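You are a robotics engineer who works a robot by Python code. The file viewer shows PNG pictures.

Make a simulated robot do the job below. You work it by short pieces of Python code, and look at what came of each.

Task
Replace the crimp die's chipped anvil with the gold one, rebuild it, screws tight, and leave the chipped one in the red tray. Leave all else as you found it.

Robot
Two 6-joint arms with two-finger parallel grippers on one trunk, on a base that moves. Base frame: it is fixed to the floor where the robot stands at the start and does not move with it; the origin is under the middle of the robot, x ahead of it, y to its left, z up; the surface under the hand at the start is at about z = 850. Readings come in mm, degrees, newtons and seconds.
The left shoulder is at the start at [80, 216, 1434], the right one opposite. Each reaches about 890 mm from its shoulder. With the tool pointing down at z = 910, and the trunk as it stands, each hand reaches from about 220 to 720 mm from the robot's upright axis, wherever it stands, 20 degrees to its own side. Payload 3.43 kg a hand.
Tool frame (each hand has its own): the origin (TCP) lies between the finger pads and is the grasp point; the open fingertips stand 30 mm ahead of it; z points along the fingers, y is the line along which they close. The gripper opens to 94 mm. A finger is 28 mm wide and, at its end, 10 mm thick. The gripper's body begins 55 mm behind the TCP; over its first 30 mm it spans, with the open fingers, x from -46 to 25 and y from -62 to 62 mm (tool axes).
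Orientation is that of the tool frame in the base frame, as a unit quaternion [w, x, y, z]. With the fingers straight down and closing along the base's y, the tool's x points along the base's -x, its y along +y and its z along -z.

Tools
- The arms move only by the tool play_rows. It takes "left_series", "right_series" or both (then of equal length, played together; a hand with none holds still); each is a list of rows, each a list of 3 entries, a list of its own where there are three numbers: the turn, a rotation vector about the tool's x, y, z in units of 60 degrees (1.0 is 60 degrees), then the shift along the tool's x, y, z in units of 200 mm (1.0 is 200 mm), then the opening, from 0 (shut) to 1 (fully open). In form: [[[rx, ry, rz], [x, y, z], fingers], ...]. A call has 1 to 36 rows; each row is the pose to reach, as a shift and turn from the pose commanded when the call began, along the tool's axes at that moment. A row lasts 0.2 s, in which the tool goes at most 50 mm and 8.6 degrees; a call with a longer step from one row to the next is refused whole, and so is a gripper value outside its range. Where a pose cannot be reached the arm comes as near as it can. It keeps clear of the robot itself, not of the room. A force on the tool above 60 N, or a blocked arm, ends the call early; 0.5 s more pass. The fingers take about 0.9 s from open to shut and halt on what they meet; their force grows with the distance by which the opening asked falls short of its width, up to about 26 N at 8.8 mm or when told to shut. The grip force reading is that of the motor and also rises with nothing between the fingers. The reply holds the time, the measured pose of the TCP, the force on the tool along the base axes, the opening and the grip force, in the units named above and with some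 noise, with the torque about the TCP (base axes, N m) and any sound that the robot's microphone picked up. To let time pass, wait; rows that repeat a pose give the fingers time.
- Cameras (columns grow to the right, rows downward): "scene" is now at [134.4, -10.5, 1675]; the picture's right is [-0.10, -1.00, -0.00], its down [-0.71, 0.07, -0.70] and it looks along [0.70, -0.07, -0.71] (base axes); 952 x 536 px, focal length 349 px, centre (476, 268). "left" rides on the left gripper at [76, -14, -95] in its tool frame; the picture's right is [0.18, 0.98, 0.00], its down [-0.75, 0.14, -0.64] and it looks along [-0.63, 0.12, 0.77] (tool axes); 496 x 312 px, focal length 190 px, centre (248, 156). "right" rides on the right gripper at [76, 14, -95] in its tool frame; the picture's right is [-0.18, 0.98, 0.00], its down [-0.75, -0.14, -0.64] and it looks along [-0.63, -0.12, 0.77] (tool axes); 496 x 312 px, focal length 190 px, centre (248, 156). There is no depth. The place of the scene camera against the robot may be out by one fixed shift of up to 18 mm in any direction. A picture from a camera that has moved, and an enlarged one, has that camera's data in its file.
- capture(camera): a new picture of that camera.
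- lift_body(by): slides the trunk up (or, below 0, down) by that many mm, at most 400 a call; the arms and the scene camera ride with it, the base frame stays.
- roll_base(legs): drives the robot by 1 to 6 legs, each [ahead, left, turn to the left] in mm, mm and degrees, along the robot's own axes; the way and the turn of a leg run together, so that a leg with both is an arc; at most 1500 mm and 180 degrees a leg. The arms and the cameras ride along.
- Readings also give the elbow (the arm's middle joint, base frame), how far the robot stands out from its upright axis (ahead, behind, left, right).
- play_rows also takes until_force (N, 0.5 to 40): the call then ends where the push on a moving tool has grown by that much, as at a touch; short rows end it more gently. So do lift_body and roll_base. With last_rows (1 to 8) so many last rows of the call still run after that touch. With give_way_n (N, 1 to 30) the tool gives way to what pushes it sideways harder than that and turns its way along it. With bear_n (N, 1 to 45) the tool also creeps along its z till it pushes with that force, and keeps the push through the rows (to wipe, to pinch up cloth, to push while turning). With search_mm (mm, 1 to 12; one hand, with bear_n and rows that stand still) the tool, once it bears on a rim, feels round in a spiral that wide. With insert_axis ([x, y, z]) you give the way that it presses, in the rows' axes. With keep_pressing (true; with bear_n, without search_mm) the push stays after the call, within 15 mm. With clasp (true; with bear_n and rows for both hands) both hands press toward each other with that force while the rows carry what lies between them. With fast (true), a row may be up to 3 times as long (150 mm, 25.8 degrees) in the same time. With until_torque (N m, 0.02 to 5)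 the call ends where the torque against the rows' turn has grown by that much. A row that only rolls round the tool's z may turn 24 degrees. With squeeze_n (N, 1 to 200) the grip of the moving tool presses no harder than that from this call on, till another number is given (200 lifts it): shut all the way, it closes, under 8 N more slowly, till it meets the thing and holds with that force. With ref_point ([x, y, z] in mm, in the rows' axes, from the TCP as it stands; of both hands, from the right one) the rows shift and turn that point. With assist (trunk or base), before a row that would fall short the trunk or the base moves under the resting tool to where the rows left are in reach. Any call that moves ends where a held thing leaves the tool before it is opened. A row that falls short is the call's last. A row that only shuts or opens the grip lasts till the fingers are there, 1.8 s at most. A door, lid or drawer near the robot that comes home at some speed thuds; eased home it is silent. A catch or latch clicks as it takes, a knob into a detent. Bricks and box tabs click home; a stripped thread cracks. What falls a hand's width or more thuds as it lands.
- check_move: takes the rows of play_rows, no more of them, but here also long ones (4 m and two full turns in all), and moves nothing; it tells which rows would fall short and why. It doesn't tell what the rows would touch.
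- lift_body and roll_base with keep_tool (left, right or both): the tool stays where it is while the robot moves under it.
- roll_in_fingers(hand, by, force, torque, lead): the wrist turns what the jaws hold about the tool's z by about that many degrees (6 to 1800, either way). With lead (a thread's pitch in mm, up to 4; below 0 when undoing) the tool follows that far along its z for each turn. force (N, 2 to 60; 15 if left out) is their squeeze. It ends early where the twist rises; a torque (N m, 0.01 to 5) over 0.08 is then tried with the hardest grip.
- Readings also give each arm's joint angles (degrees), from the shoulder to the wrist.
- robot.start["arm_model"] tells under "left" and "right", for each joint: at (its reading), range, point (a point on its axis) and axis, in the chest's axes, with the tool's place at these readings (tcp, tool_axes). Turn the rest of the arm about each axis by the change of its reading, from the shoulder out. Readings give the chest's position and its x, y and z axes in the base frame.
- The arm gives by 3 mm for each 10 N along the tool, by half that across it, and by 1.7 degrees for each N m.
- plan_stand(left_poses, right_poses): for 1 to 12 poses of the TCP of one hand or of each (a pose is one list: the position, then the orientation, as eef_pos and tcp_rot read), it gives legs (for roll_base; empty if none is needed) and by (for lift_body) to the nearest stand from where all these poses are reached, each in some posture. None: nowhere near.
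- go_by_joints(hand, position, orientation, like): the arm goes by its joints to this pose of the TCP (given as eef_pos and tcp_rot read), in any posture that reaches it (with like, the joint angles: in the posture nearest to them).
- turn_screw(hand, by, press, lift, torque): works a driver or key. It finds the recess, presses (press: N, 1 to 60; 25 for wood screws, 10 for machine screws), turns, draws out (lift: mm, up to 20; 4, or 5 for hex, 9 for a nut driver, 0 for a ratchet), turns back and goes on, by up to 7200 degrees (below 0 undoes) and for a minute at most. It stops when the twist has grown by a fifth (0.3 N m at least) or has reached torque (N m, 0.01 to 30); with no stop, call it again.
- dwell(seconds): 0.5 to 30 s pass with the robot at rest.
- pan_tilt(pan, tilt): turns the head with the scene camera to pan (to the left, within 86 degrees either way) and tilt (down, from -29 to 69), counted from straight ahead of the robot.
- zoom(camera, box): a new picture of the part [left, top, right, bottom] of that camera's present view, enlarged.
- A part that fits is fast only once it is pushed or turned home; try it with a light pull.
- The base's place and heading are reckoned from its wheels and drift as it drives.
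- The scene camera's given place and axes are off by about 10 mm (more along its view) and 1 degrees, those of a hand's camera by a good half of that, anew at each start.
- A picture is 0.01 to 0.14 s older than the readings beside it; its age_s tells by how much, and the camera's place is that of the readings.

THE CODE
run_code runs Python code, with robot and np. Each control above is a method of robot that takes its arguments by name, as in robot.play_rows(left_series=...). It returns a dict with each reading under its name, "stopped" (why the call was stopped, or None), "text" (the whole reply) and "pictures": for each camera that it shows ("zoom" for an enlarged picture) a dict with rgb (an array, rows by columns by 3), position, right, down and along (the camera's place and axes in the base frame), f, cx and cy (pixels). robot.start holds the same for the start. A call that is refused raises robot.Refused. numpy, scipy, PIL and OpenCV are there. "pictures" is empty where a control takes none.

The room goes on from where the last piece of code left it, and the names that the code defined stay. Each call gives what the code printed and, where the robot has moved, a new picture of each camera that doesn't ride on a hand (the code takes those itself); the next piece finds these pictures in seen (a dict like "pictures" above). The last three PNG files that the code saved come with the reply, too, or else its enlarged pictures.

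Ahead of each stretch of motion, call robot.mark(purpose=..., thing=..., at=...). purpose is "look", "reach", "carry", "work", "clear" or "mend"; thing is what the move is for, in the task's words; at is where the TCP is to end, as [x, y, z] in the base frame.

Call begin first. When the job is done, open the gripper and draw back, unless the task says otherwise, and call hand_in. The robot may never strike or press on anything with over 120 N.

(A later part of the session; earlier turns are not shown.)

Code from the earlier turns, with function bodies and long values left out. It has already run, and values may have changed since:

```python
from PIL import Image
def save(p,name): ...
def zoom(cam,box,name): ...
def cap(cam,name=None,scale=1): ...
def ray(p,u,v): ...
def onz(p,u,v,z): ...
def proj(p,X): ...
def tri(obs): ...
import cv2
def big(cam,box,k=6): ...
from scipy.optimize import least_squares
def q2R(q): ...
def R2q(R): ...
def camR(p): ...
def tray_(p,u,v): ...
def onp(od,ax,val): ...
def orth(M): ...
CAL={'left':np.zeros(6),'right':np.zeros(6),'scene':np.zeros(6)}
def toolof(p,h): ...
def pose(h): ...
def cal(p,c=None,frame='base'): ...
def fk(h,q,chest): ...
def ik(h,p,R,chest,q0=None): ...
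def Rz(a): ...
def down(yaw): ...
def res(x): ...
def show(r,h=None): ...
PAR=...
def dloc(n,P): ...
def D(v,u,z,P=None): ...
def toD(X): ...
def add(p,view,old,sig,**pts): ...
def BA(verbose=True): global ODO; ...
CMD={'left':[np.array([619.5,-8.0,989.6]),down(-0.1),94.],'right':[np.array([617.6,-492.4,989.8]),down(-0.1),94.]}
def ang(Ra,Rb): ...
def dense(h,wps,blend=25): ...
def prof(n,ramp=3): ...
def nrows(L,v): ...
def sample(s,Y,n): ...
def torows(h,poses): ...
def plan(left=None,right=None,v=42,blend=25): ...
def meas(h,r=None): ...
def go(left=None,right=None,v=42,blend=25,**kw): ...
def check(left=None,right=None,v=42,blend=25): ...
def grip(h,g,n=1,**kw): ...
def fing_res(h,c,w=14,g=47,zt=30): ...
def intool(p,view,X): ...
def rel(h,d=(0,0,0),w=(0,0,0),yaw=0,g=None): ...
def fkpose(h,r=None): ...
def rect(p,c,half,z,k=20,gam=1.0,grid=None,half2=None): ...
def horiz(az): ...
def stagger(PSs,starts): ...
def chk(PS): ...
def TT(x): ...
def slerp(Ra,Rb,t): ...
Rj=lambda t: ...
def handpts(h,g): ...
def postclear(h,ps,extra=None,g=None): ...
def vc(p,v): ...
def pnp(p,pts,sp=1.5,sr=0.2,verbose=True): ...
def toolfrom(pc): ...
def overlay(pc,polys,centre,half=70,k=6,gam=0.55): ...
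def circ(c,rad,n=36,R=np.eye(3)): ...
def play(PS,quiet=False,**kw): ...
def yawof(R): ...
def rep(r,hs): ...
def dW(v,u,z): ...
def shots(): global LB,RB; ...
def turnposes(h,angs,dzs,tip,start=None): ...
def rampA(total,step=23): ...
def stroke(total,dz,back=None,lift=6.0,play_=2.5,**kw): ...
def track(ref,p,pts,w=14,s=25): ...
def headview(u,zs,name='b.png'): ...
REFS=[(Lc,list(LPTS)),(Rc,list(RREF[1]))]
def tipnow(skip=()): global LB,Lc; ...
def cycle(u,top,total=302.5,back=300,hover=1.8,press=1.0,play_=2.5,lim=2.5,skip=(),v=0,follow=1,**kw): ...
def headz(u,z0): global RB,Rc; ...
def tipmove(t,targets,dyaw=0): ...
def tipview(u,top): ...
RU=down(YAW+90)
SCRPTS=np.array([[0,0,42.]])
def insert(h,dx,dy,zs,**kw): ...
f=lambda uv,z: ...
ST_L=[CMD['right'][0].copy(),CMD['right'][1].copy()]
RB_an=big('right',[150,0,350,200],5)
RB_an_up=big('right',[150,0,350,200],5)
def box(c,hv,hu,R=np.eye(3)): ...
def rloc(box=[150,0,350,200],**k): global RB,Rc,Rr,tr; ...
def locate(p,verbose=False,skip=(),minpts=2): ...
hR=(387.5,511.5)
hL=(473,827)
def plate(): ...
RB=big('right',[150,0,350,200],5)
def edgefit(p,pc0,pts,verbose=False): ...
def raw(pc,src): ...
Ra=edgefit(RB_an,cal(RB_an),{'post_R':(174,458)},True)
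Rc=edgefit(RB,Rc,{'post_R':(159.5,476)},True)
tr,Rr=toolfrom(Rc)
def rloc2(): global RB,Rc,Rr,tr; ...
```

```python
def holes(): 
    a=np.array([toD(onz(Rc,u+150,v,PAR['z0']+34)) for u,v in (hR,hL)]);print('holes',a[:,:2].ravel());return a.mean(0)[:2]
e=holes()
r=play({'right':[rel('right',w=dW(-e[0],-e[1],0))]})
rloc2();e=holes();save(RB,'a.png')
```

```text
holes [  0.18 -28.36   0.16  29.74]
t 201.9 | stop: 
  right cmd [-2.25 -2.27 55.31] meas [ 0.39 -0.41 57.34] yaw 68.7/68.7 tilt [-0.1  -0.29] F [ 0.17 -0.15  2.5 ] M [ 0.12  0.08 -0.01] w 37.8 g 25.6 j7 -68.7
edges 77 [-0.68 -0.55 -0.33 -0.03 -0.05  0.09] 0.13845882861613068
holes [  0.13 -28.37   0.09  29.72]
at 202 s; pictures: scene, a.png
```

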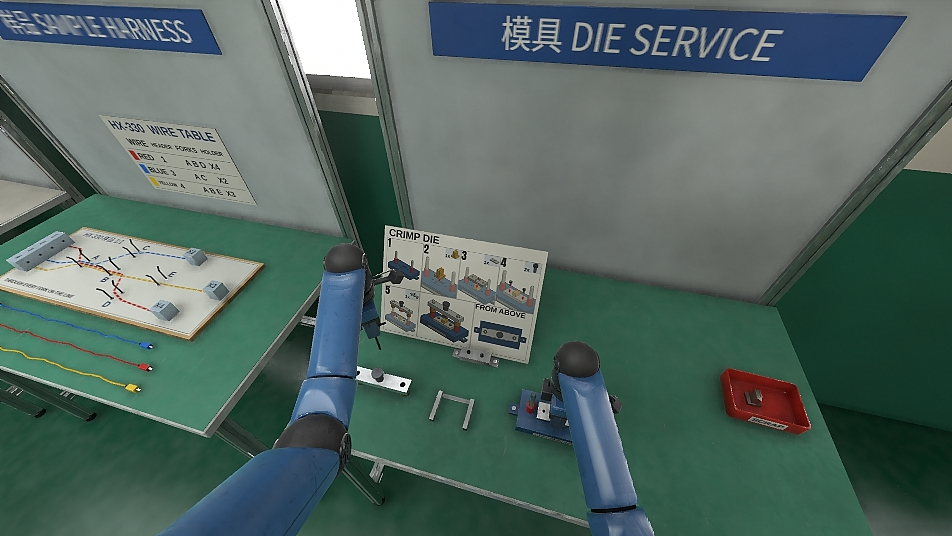

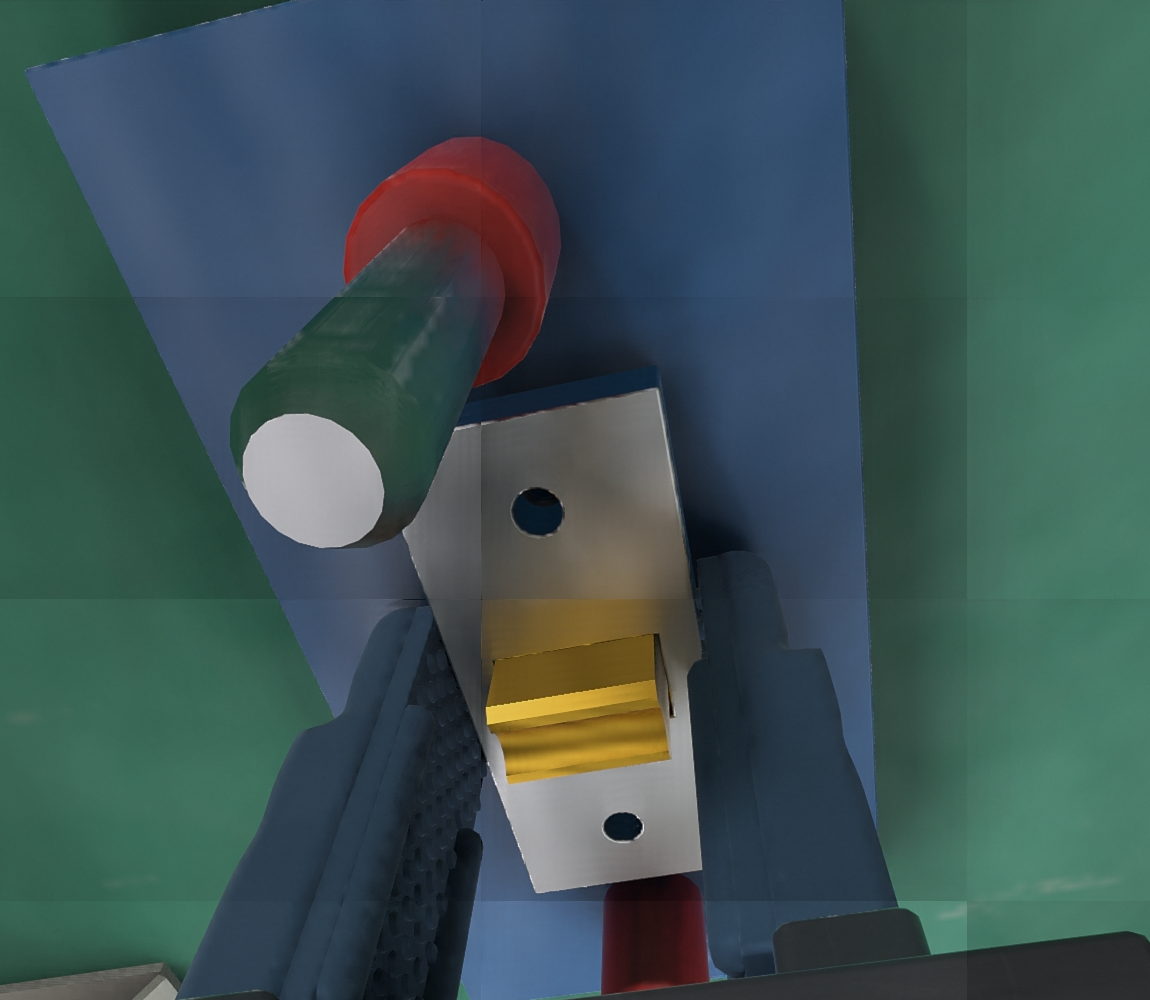

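```python
for i in range(3):
    r=play({'right':[rel('right',w=dW(-e[0]*0.5,-e[1],0))]})
    rloc2();e=holes()
    if np.hypot(*e)<0.3: break
save(RB,'a.png')
```

```text
t 202.4 | stop: 
  right cmd [-2.3  -2.94 55.31] meas [ 0.11 -0.84 57.32] yaw 68.7/68.7 tilt [-0.15 -0.24] F [1.02 1.25 3.1 ] M [-0.12  0.01 -0.01] w 37.8 g 25.9 j7 -68.9
edges 72 [-0.89 -0.58 -0.42  0.01 -0.    0.1 ] 0.0973269142165536
holes [ -0.03 -28.68  -0.11  29.41]
t 202.8 | stop: 
  right cmd [-2.27 -3.31 55.31] meas [-0.37 -2.27 57.39] yaw 68.7/68.7 tilt [-0.03 -0.21] F [1.39 3.33 3.6 ] M [-0.04 -0.06 -0.02] w 37.8 g 26.4 j7 -69.1
edges 75 [-1.29 -0.89 -0.1  -0.06  0.    0.06] 0.12470891906365614
holes [ -0.23 -29.93  -0.31  28.18]
t 203.2 | stop: 
  right cmd [-2.13 -2.43 55.31] meas [-0.38 -2.31 57.39] yaw 68.7/68.7 tilt [-0.03 -0.21] F [0.09 1.97 2.8 ] M [-0.08  0.04  0.01] w 37.8 g 26.1 j7 -69.0
edges 75 [-1.4  -1.   -0.16 -0.08  0.02  0.05] 0.09369957052196602
holes [ -0.23 -29.94  -0.27  28.14]
at 203 s; pictures: scene, a.png
```

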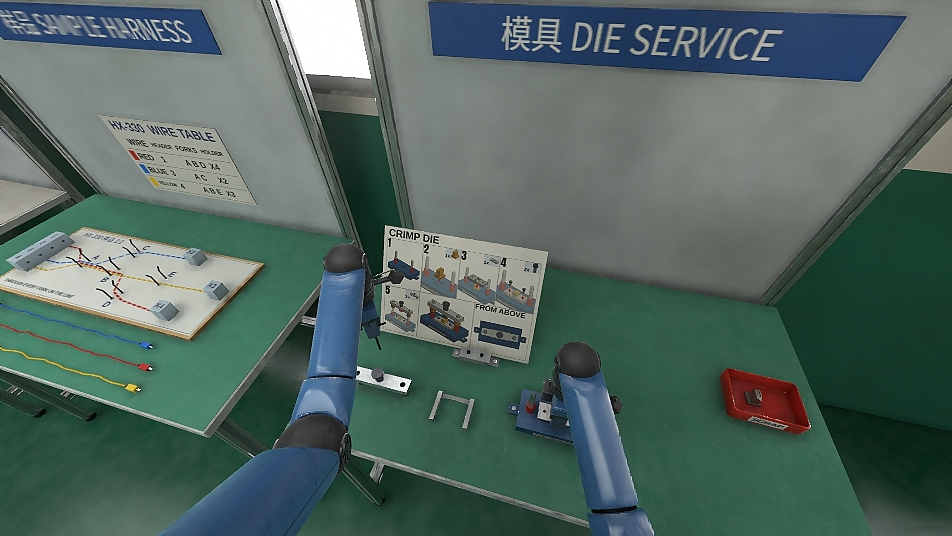

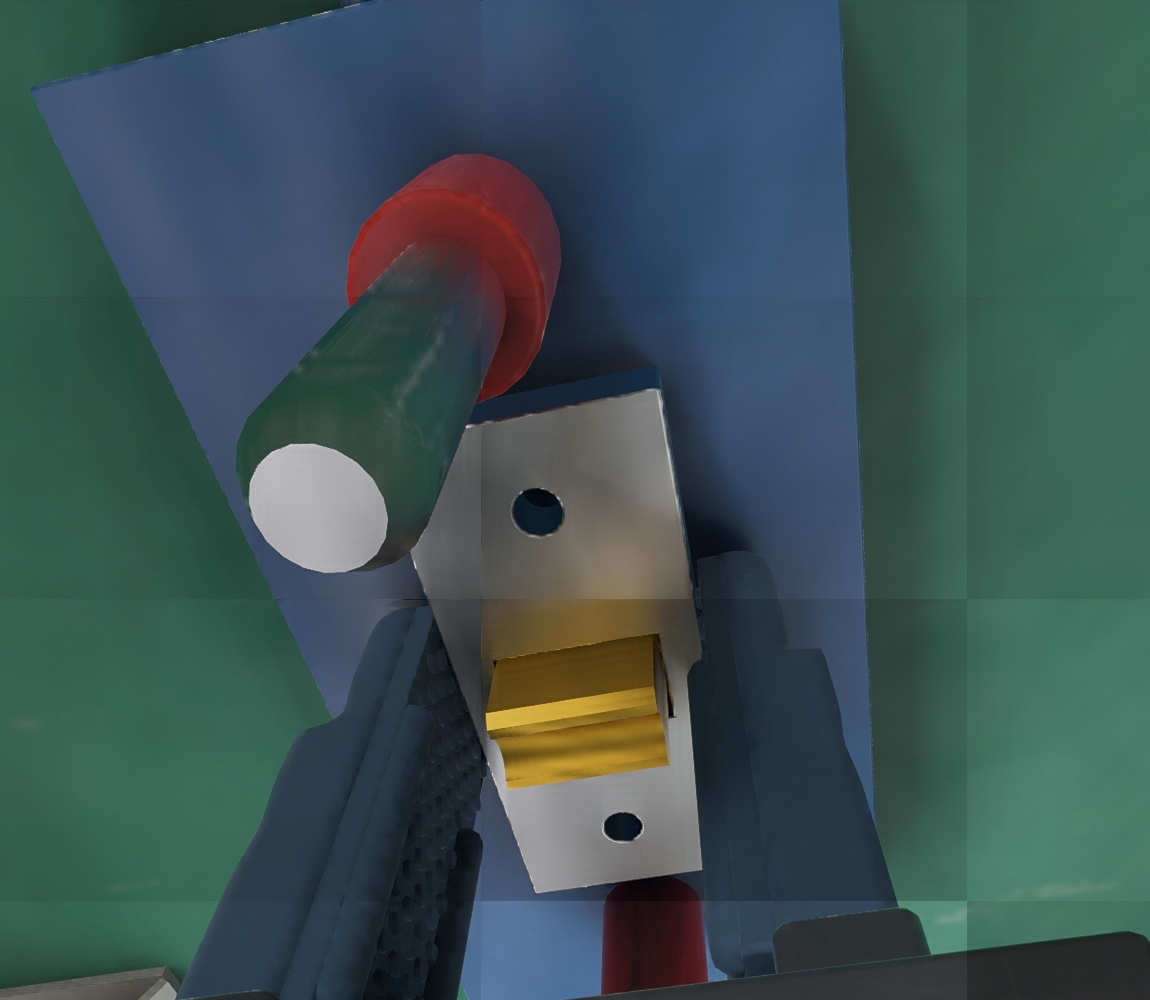

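```python
for i in range(3):
    r=play({'right':[rel('right',w=dW(-e[0]*0.5,-e[1]*0.7,0))]})
    rloc2();e=holes()
    if np.hypot(*e)<0.48: break
save(RB,'a.png')
```

```text
t 203.4 | stop: 
  right cmd [-2.01 -1.8  55.31] meas [-0.38 -2.22 57.42] yaw 68.7/68.7 tilt [-0.11 -0.24] F [-0.43 -0.27  3.6 ] M [0.2  0.1  0.02] w 37.8 g 26.1 j7 -69.0
edges 74 [-1.19 -0.95 -0.01 -0.08 -0.03  0.04] 0.1139029559950193
holes [ -0.23 -29.97  -0.28  28.12]
t 203.8 | stop: 
  right cmd [-1.88 -1.16 55.31] meas [-0.46 -1.84 57.41] yaw 68.7/68.7 tilt [-0.12 -0.25] F [-0.08 -0.89  3.7 ] M [-0.17  0.05 -0.02] w 38.1 g 26.0 j7 -68.8
edges 74 [-1.21 -0.91 -0.05 -0.05 -0.01  0.06] 0.08067330357437766
holes [ -0.34 -29.66  -0.35  28.42]
t 204.4 | stop: 
  right cmd [-1.71 -0.72 55.31] meas [-0.97 -0.66 57.08] yaw 68.7/68.7 tilt [-0.12 -0.22] F [ 0.9  -0.94  2.  ] M [ 0.04 -0.1   0.  ] w 37.8 g 26.1 j7 -68.7
edges 72 [-0.48 -0.94 -0.81 -0.    0.11  0.08] 0.13481221178983516
holes [ -0.75 -28.89  -0.77  29.22]
at 204 s; pictures: scene, a.png
```

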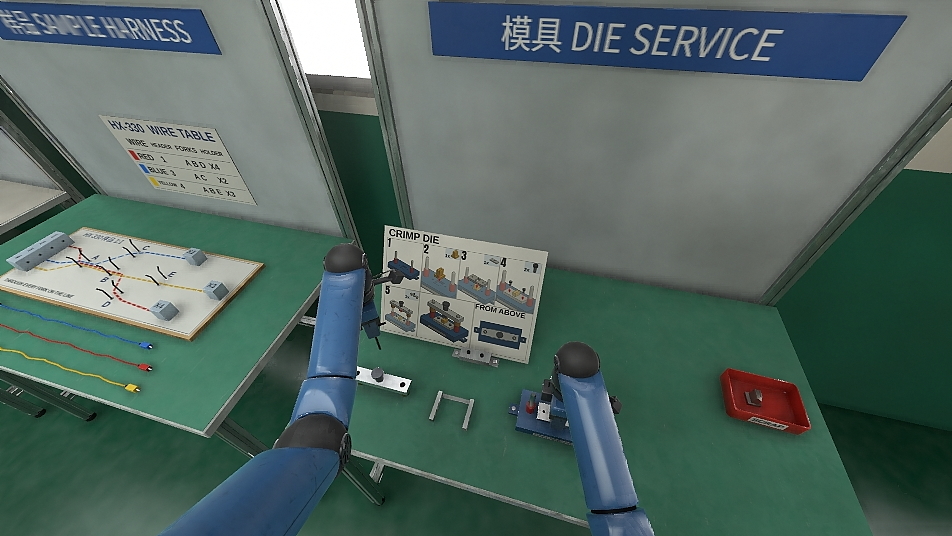

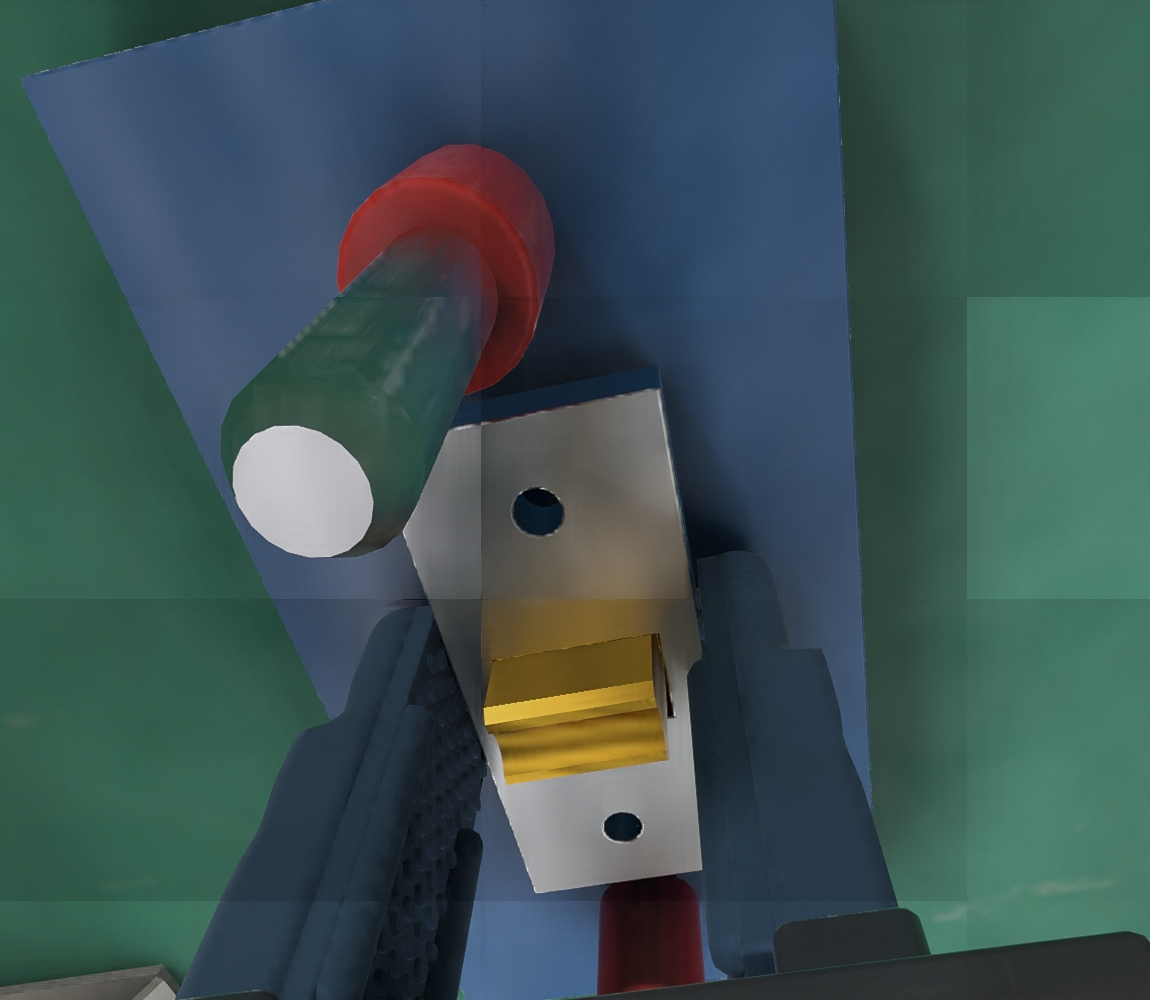

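```python
r=play({'right':[rel('right',w=dW(0.7,-0.25,-0.6))]})
rloc2();e=holes()
if np.hypot(*e)<0.5:
    robot.mark(purpose='clear',thing='clamp plate',at=(CMD['right'][0]+[0,0,35]).tolist())
    r=grip('right',52);rloc2()
save(RB,'a.png')
```

```text
t 204.8 | stop: 
  right cmd [-1.01 -0.97 54.71] meas [-1.03 -0.13 57.08] yaw 68.7/68.7 tilt [-0.11 -0.22] F [-0.66 -0.79  3.7 ] M [0.17 0.04 0.02] w 37.8 g 26.0 j7 -68.6
edges 69 [-0.5  -0.96 -0.77 -0.02  0.11  0.09] 0.11619258513212073
holes [ -0.75 -28.34  -0.79  29.75]
at 205 s; pictures: scene, a.png
```

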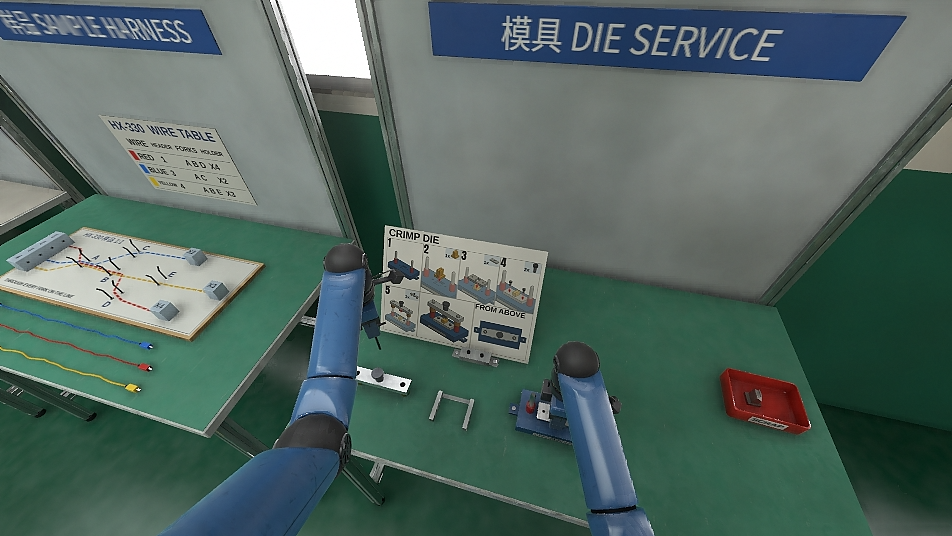

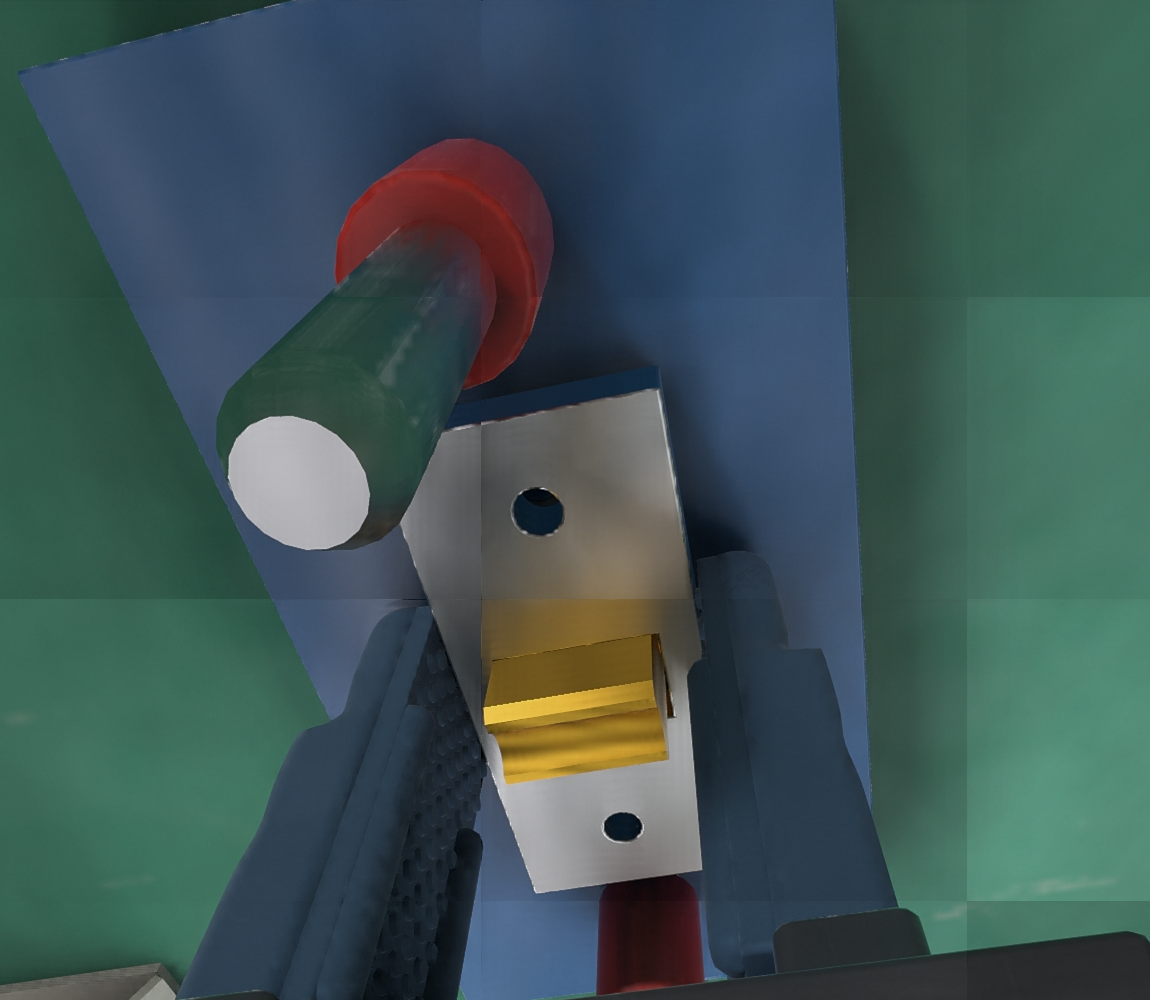

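```python
r=play({'right':[rel('right',w=dW(0,-f,0)) for f in (0.8,1.0,1.05,1.08)]})
rloc2();e=holes()
if np.hypot(*e)<0.5:
    robot.mark(purpose='clear',thing='clamp plate',at=(CMD['right'][0]+[0,0,35]).tolist())
    r=grip('right',52);rloc2()
save(RB,'a.png')
```

```text
t 205.7 | stop: 
  right cmd [-1.01 -2.05 54.71] meas [-0.76 -0.72 57.08] yaw 68.7/68.7 tilt [-0.11 -0.22] F [-0.97  1.12  4.1 ] M [0.2  0.06 0.02] w 37.8 g 25.9 j7 -68.8
edges 72 [-0.71 -0.97 -0.79 -0.02  0.14  0.08] 0.10600286579588493
holes [ -0.53 -28.83  -0.6   29.24]
at 206 s; pictures: scene, a.png
```

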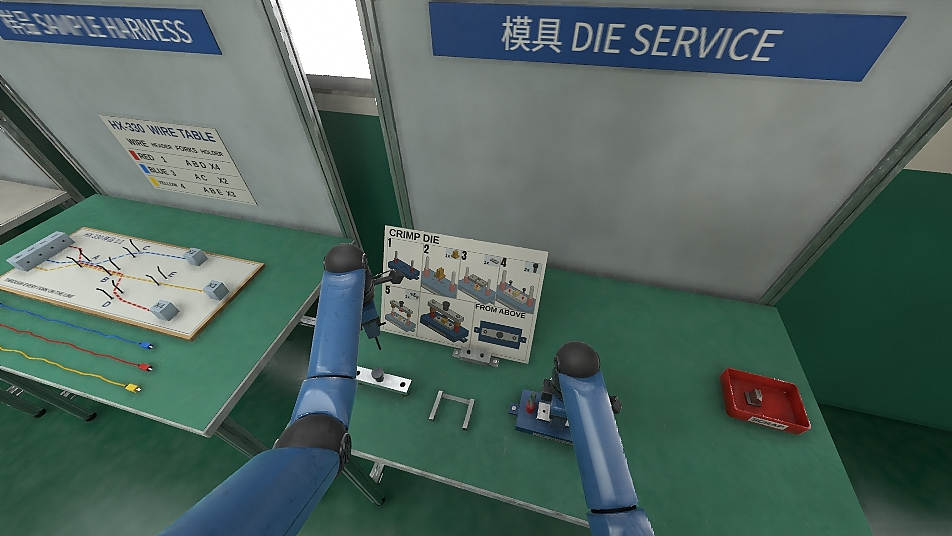

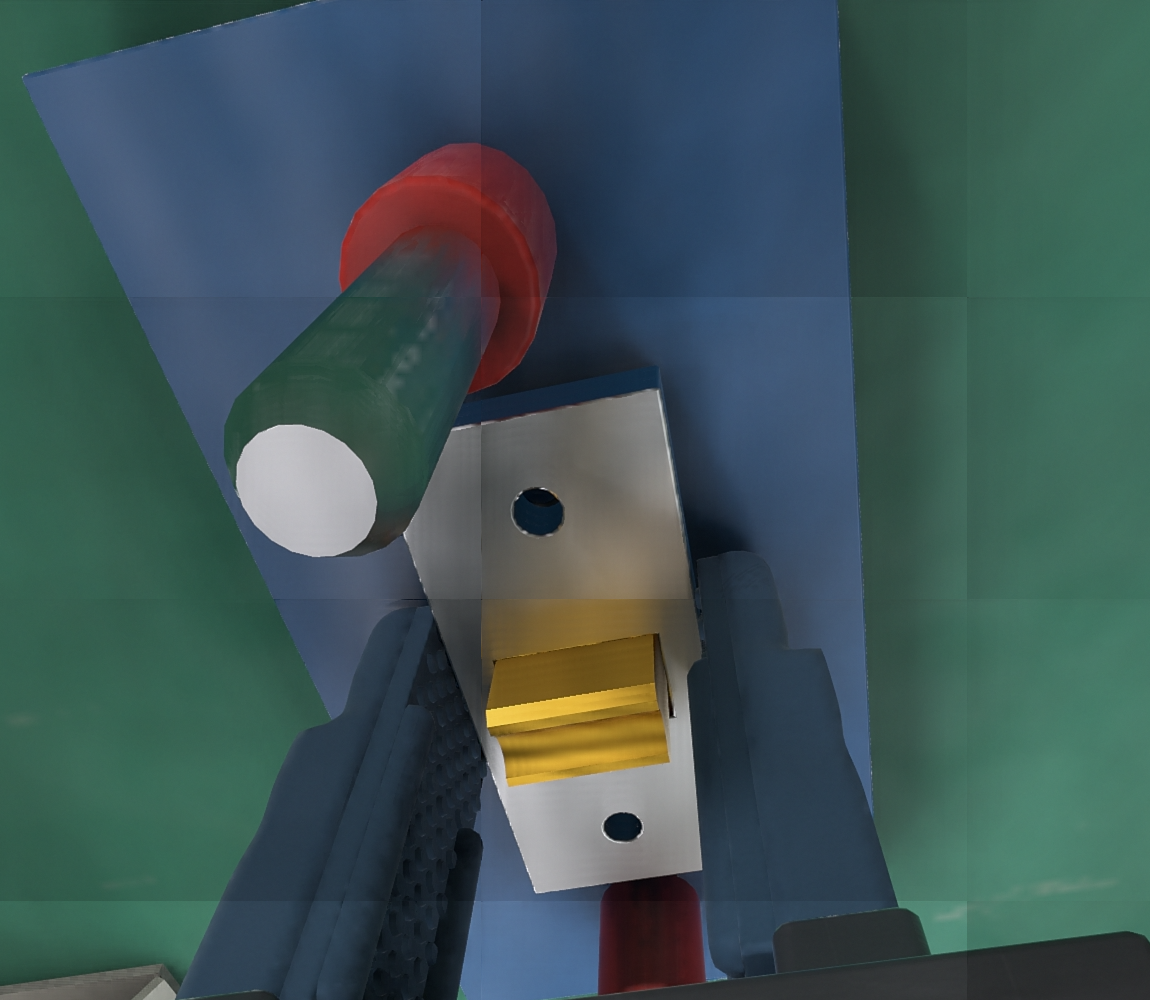

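```python
r=play({'right':[rel('right',w=dW(f,0.1,0)) for f in (0.3,0.38,0.4)]})
rloc2();e=holes()
if np.hypot(*e)<0.62:
    robot.mark(purpose='clear',thing='clamp plate',at=(CMD['right'][0]+[0,0,35]).tolist())
    r=grip('right',52);rloc2()
save(RB,'a.png')
```

```text
t 206.6 | stop: 
  right cmd [-0.61 -1.95 54.71] meas [ 0.86 -0.07 57.98] yaw 68.7/68.6 tilt [-0.14 -0.25] F [-1.17 -1.42  0.8 ] M [ 0.03 -0.03  0.  ] w 37.8 g 26.4 j7 -68.8
edges 75 [ 0.7  -0.28  0.66 -0.01  0.07  0.01] 0.1450195085622133
holes [  0.38 -28.71   0.35  29.37]
t 207.6 | stop: 
  right cmd [-0.61 -1.95 54.71] meas [ 0.32 -1.15 56.19] yaw 68.7/68.7 tilt [-0.2  -0.27] F [ 0.02  0.22 -0.2 ] M [0.02 0.02 0.01] w 51.6 g 0.0 j7 -68.8
  extra: ['left_mean force: [0.12, 0.13, 0.01]', 'right_mean force: [-0.1, 0.33, 0.95]']
edges 68 [-0.76  0.37  0.33  0.09  0.04  0.06] 0.12356460785308043
at 208 s; pictures: scene, a.png
```

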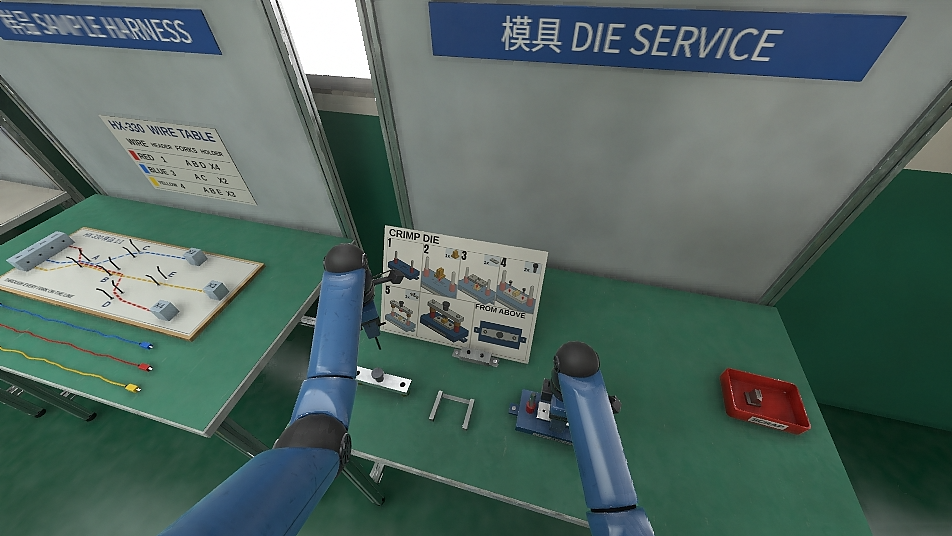

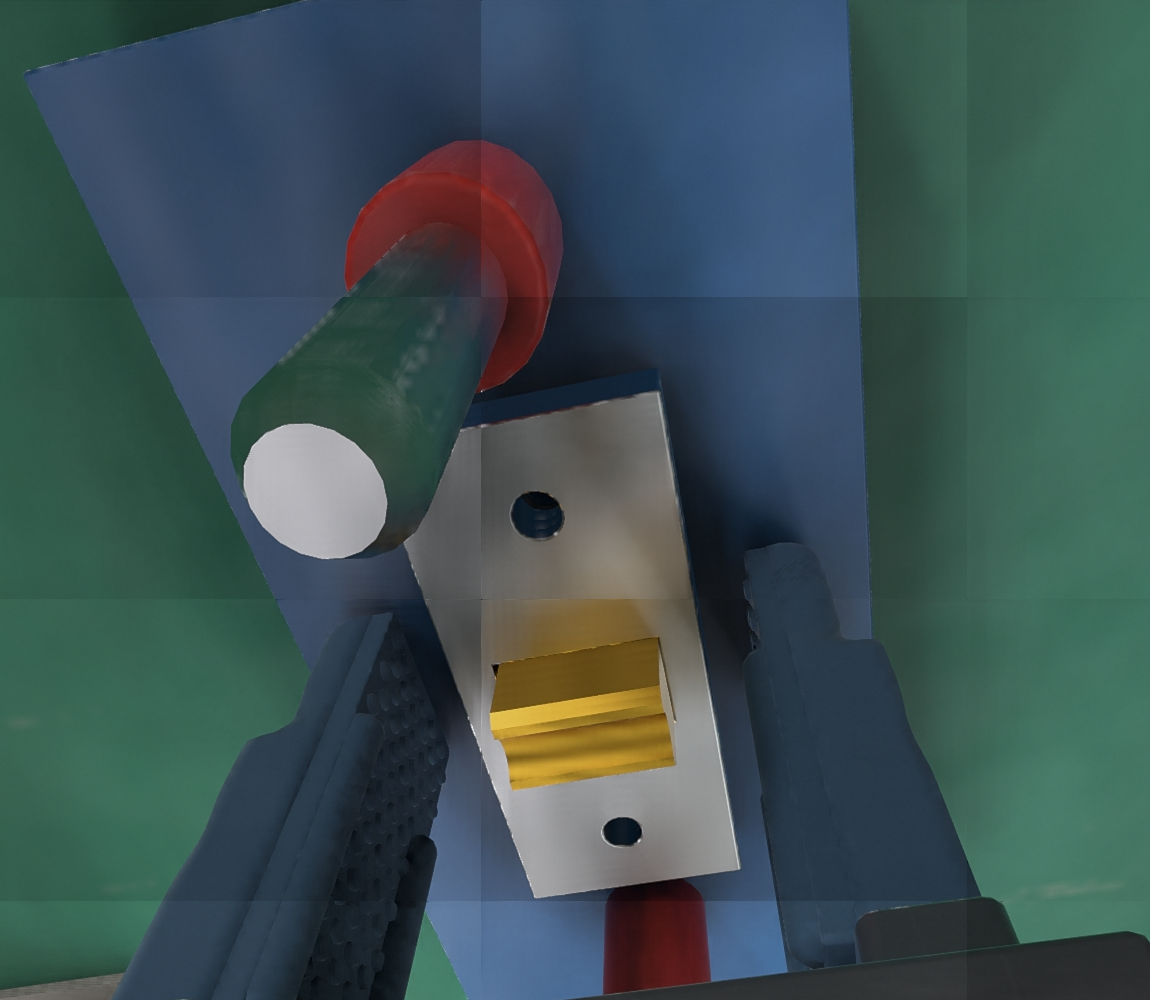

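```python
HOLES=np.array([toD(onz(Rc,u,v,PAR['z0']+34)) for u,v in ((537.5,515.5),(621.5,832))]);print(HOLES)
tgt=ST_L[0]+dW(0,0,8)
wr=[rel('right',w=(0,0,40)),(D(72,12,100),RU,40),(tgt+[0,0,30],ST_L[1],21),(tgt,)]
PS=plan(right=wr,v=44,blend=20);print(postclear('right',PS['right']))
robot.mark(purpose='reach',thing='left screw',at=ST_L[0].tolist())
if chk(PS): r=play(PS)
RB=big('right',[180,20,320,170],6);save(RB,'a.png')
```

```text
[[  0.34 -28.58  34.  ]
 [  0.6   29.42  34.  ]]
14.3
12 rows: every row is in reach
t 210.5 | stop: 
  right cmd [109.01 237.97  57.2 ] meas [109.52 240.12  55.95] yaw 68.8/68.6 tilt [-0.26 -0.45] F [-0.32 -0.55  0.7 ] M [-0.01 -0.01  0.05] w 20.9 g 0.1 j7 -49.8
at 211 s; pictures: scene, a.png
```

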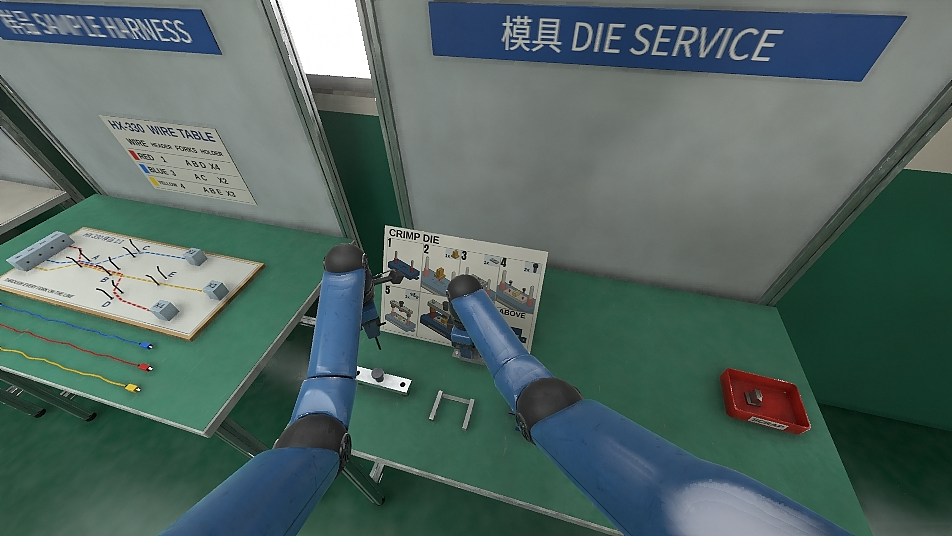

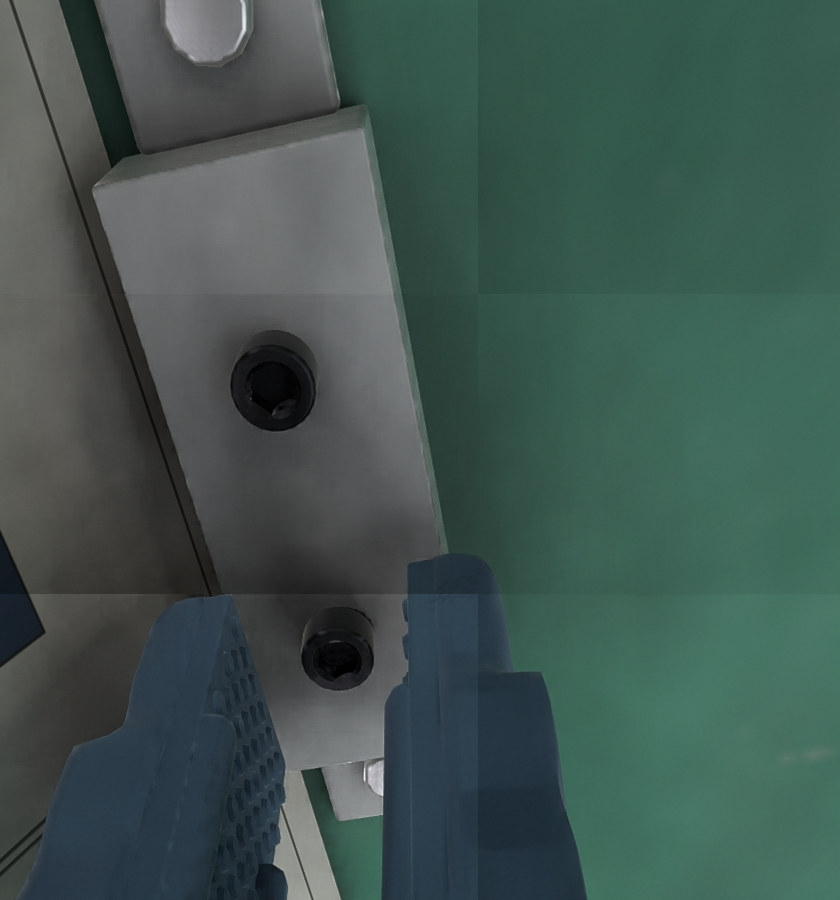

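```python
Pt=cal(RB,None,'tool')
zs=min(np.arange(35,45,0.1),key=lambda z:abs(np.linalg.norm(onp(ray(Pt,92,188),2,z)-onp(ray(Pt,364,128),2,z))-30.06))
hd=onp(ray(Pt,338,659),2,zs-6);print(zs,hd)
robot.mark(purpose='reach',thing='left screw',at=rel('right',(hd[0],hd[1],zs-30.5))[0].tolist())
r=insert('right',hd[0]*0.7,hd[1]*0.7,[3,6,zs-32,zs-31,zs-30.3],until_force=3)
r=grip('right',0,squeeze_n=18)
RB=big('right',[180,20,320,170],6);save(RB,'b.png');print(toD(meas('right')[0]))
if 7<r['right_grip_width']<10.5:
    robot.mark(purpose='carry',thing='left screw',at=D(0,29,68).tolist())
    r=go(right=[rel('right',w=(0,0,19))],v=5,until_force=8)
RB2_=big('right',[180,20,320,170],6);Pt=cal(RB2_,None,'tool')
Image.fromarray(overlay(Pt,[circ([0,0,24.5],5),circ([0,0,44.5],2.4)],[0,0,32],85,5,0.45)).save('a.png')
```

```text
40.200000000000074 [-0.47 -0.92 34.2 ]
t 211.8 | stop: 
  right cmd [109.65 238.3   47.3 ] meas [110.06 237.24  47.7 ] yaw 68.8/68.6 tilt [-0.3  -0.33] F [-0.52  0.23  0.4 ] M [0.01 0.03 0.02] w 20.8 g 0.0 j7 -49.9
t 213.0 | stop: 
  right cmd [109.65 238.3   47.3 ] meas [110.03 237.34  47.69] yaw 68.8/68.6 tilt [-0.21 -0.34] F [ 0.21 -1.64  3.6 ] M [-0.02  0.02  0.02] w 8.9 g 17.2 j7 -49.9
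  extra: ['left_mean force: [0.09, 0.06, 0.13]', 'right_mean force: [-0.39, -0.6, 2.93]']
[110.03 237.34  47.69]
t 214.5 | stop: 
  right cmd [109.65 238.3   66.3 ] meas [110.22 238.2   66.16] yaw 68.8/68.6 tilt [-0.21 -0.32] F [0.01 0.54 0.1 ] M [-0.   -0.02 -0.01] w 8.8 g 16.8 j7 -49.9
at 214 s; pictures: scene, b.png, a.png
```

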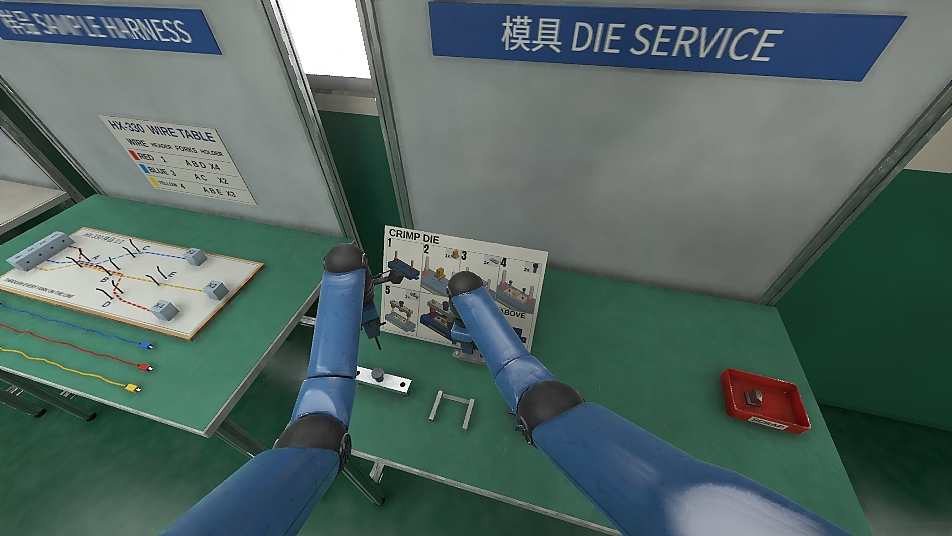

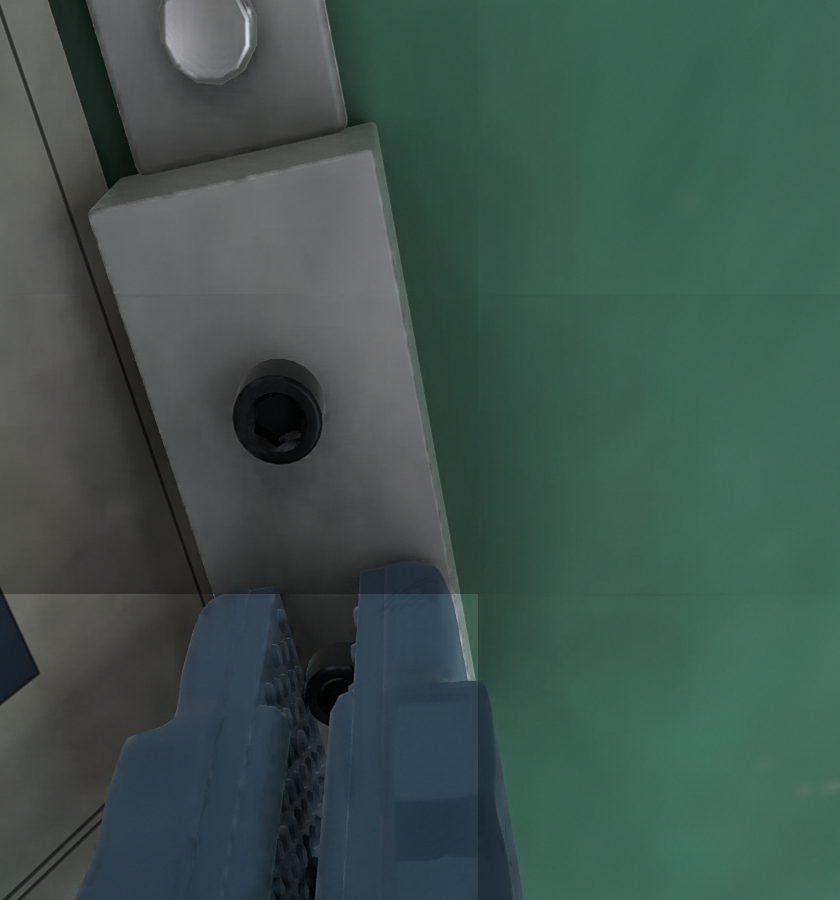

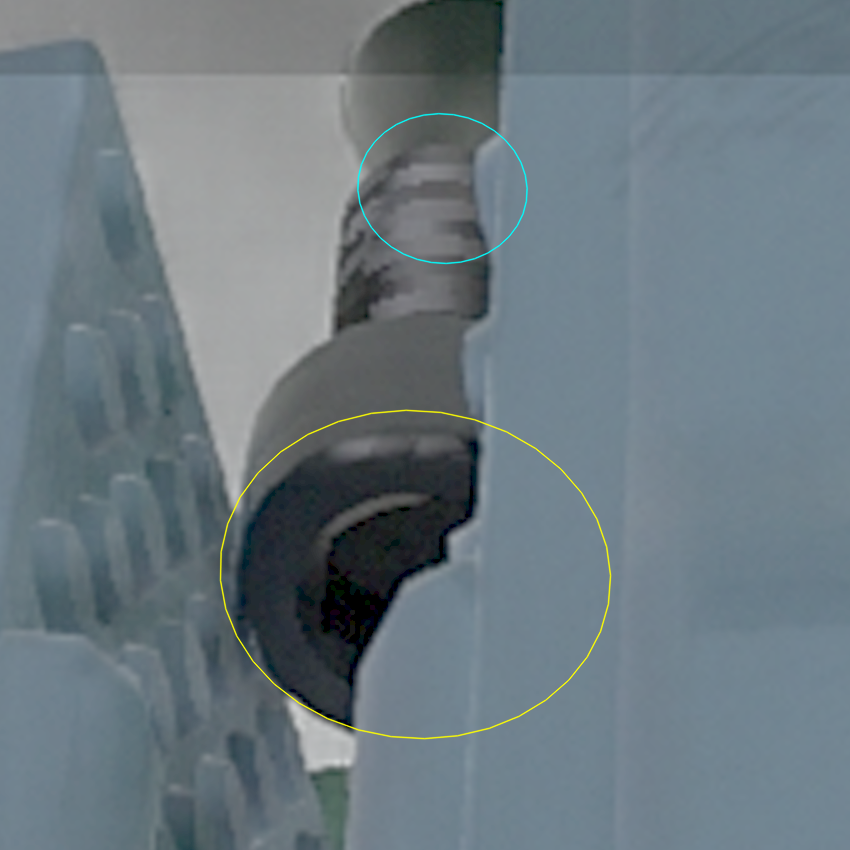

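```python
tgt=D(0.4-1.5,29.3-0.6-0.6,81)
wr=[rel('right',w=(0,0,22)),(D(62,33,100),RU),(tgt+[0,0,18],RU),(tgt,)]
PS=plan(right=wr,v=42,blend=20);print(postclear('right',PS['right'],SCRPTS,g=10))
if chk(PS) and postclear('right',PS['right'],SCRPTS,g=10)>5: r=play(PS)
RB=big('right',[160,0,320,170],6);save(RB,'a.png');Pt=cal(RB,None,'tool')
Image.fromarray(overlay(Pt,[circ([-0.6,0,24],5),circ([-0.6,0,44],2.4),circ([-0.6,0,47.3],3.3)],[0,0,36],85,5,0.45)).save('b.png')
```

```text
8.3
11 rows: every row is in reach
t 217.0 | stop: 
  right cmd [-1.1 28.1 81. ] meas [ 2.5  27.76 82.52] yaw 68.8/68.6 tilt [-0.26 -0.3 ] F [ 0.16 -0.69 -0.1 ] M [-0.    0.01 -0.01] w 8.8 g 16.6 j7 -64.5
at 217 s; pictures: scene, a.png, b.png
```

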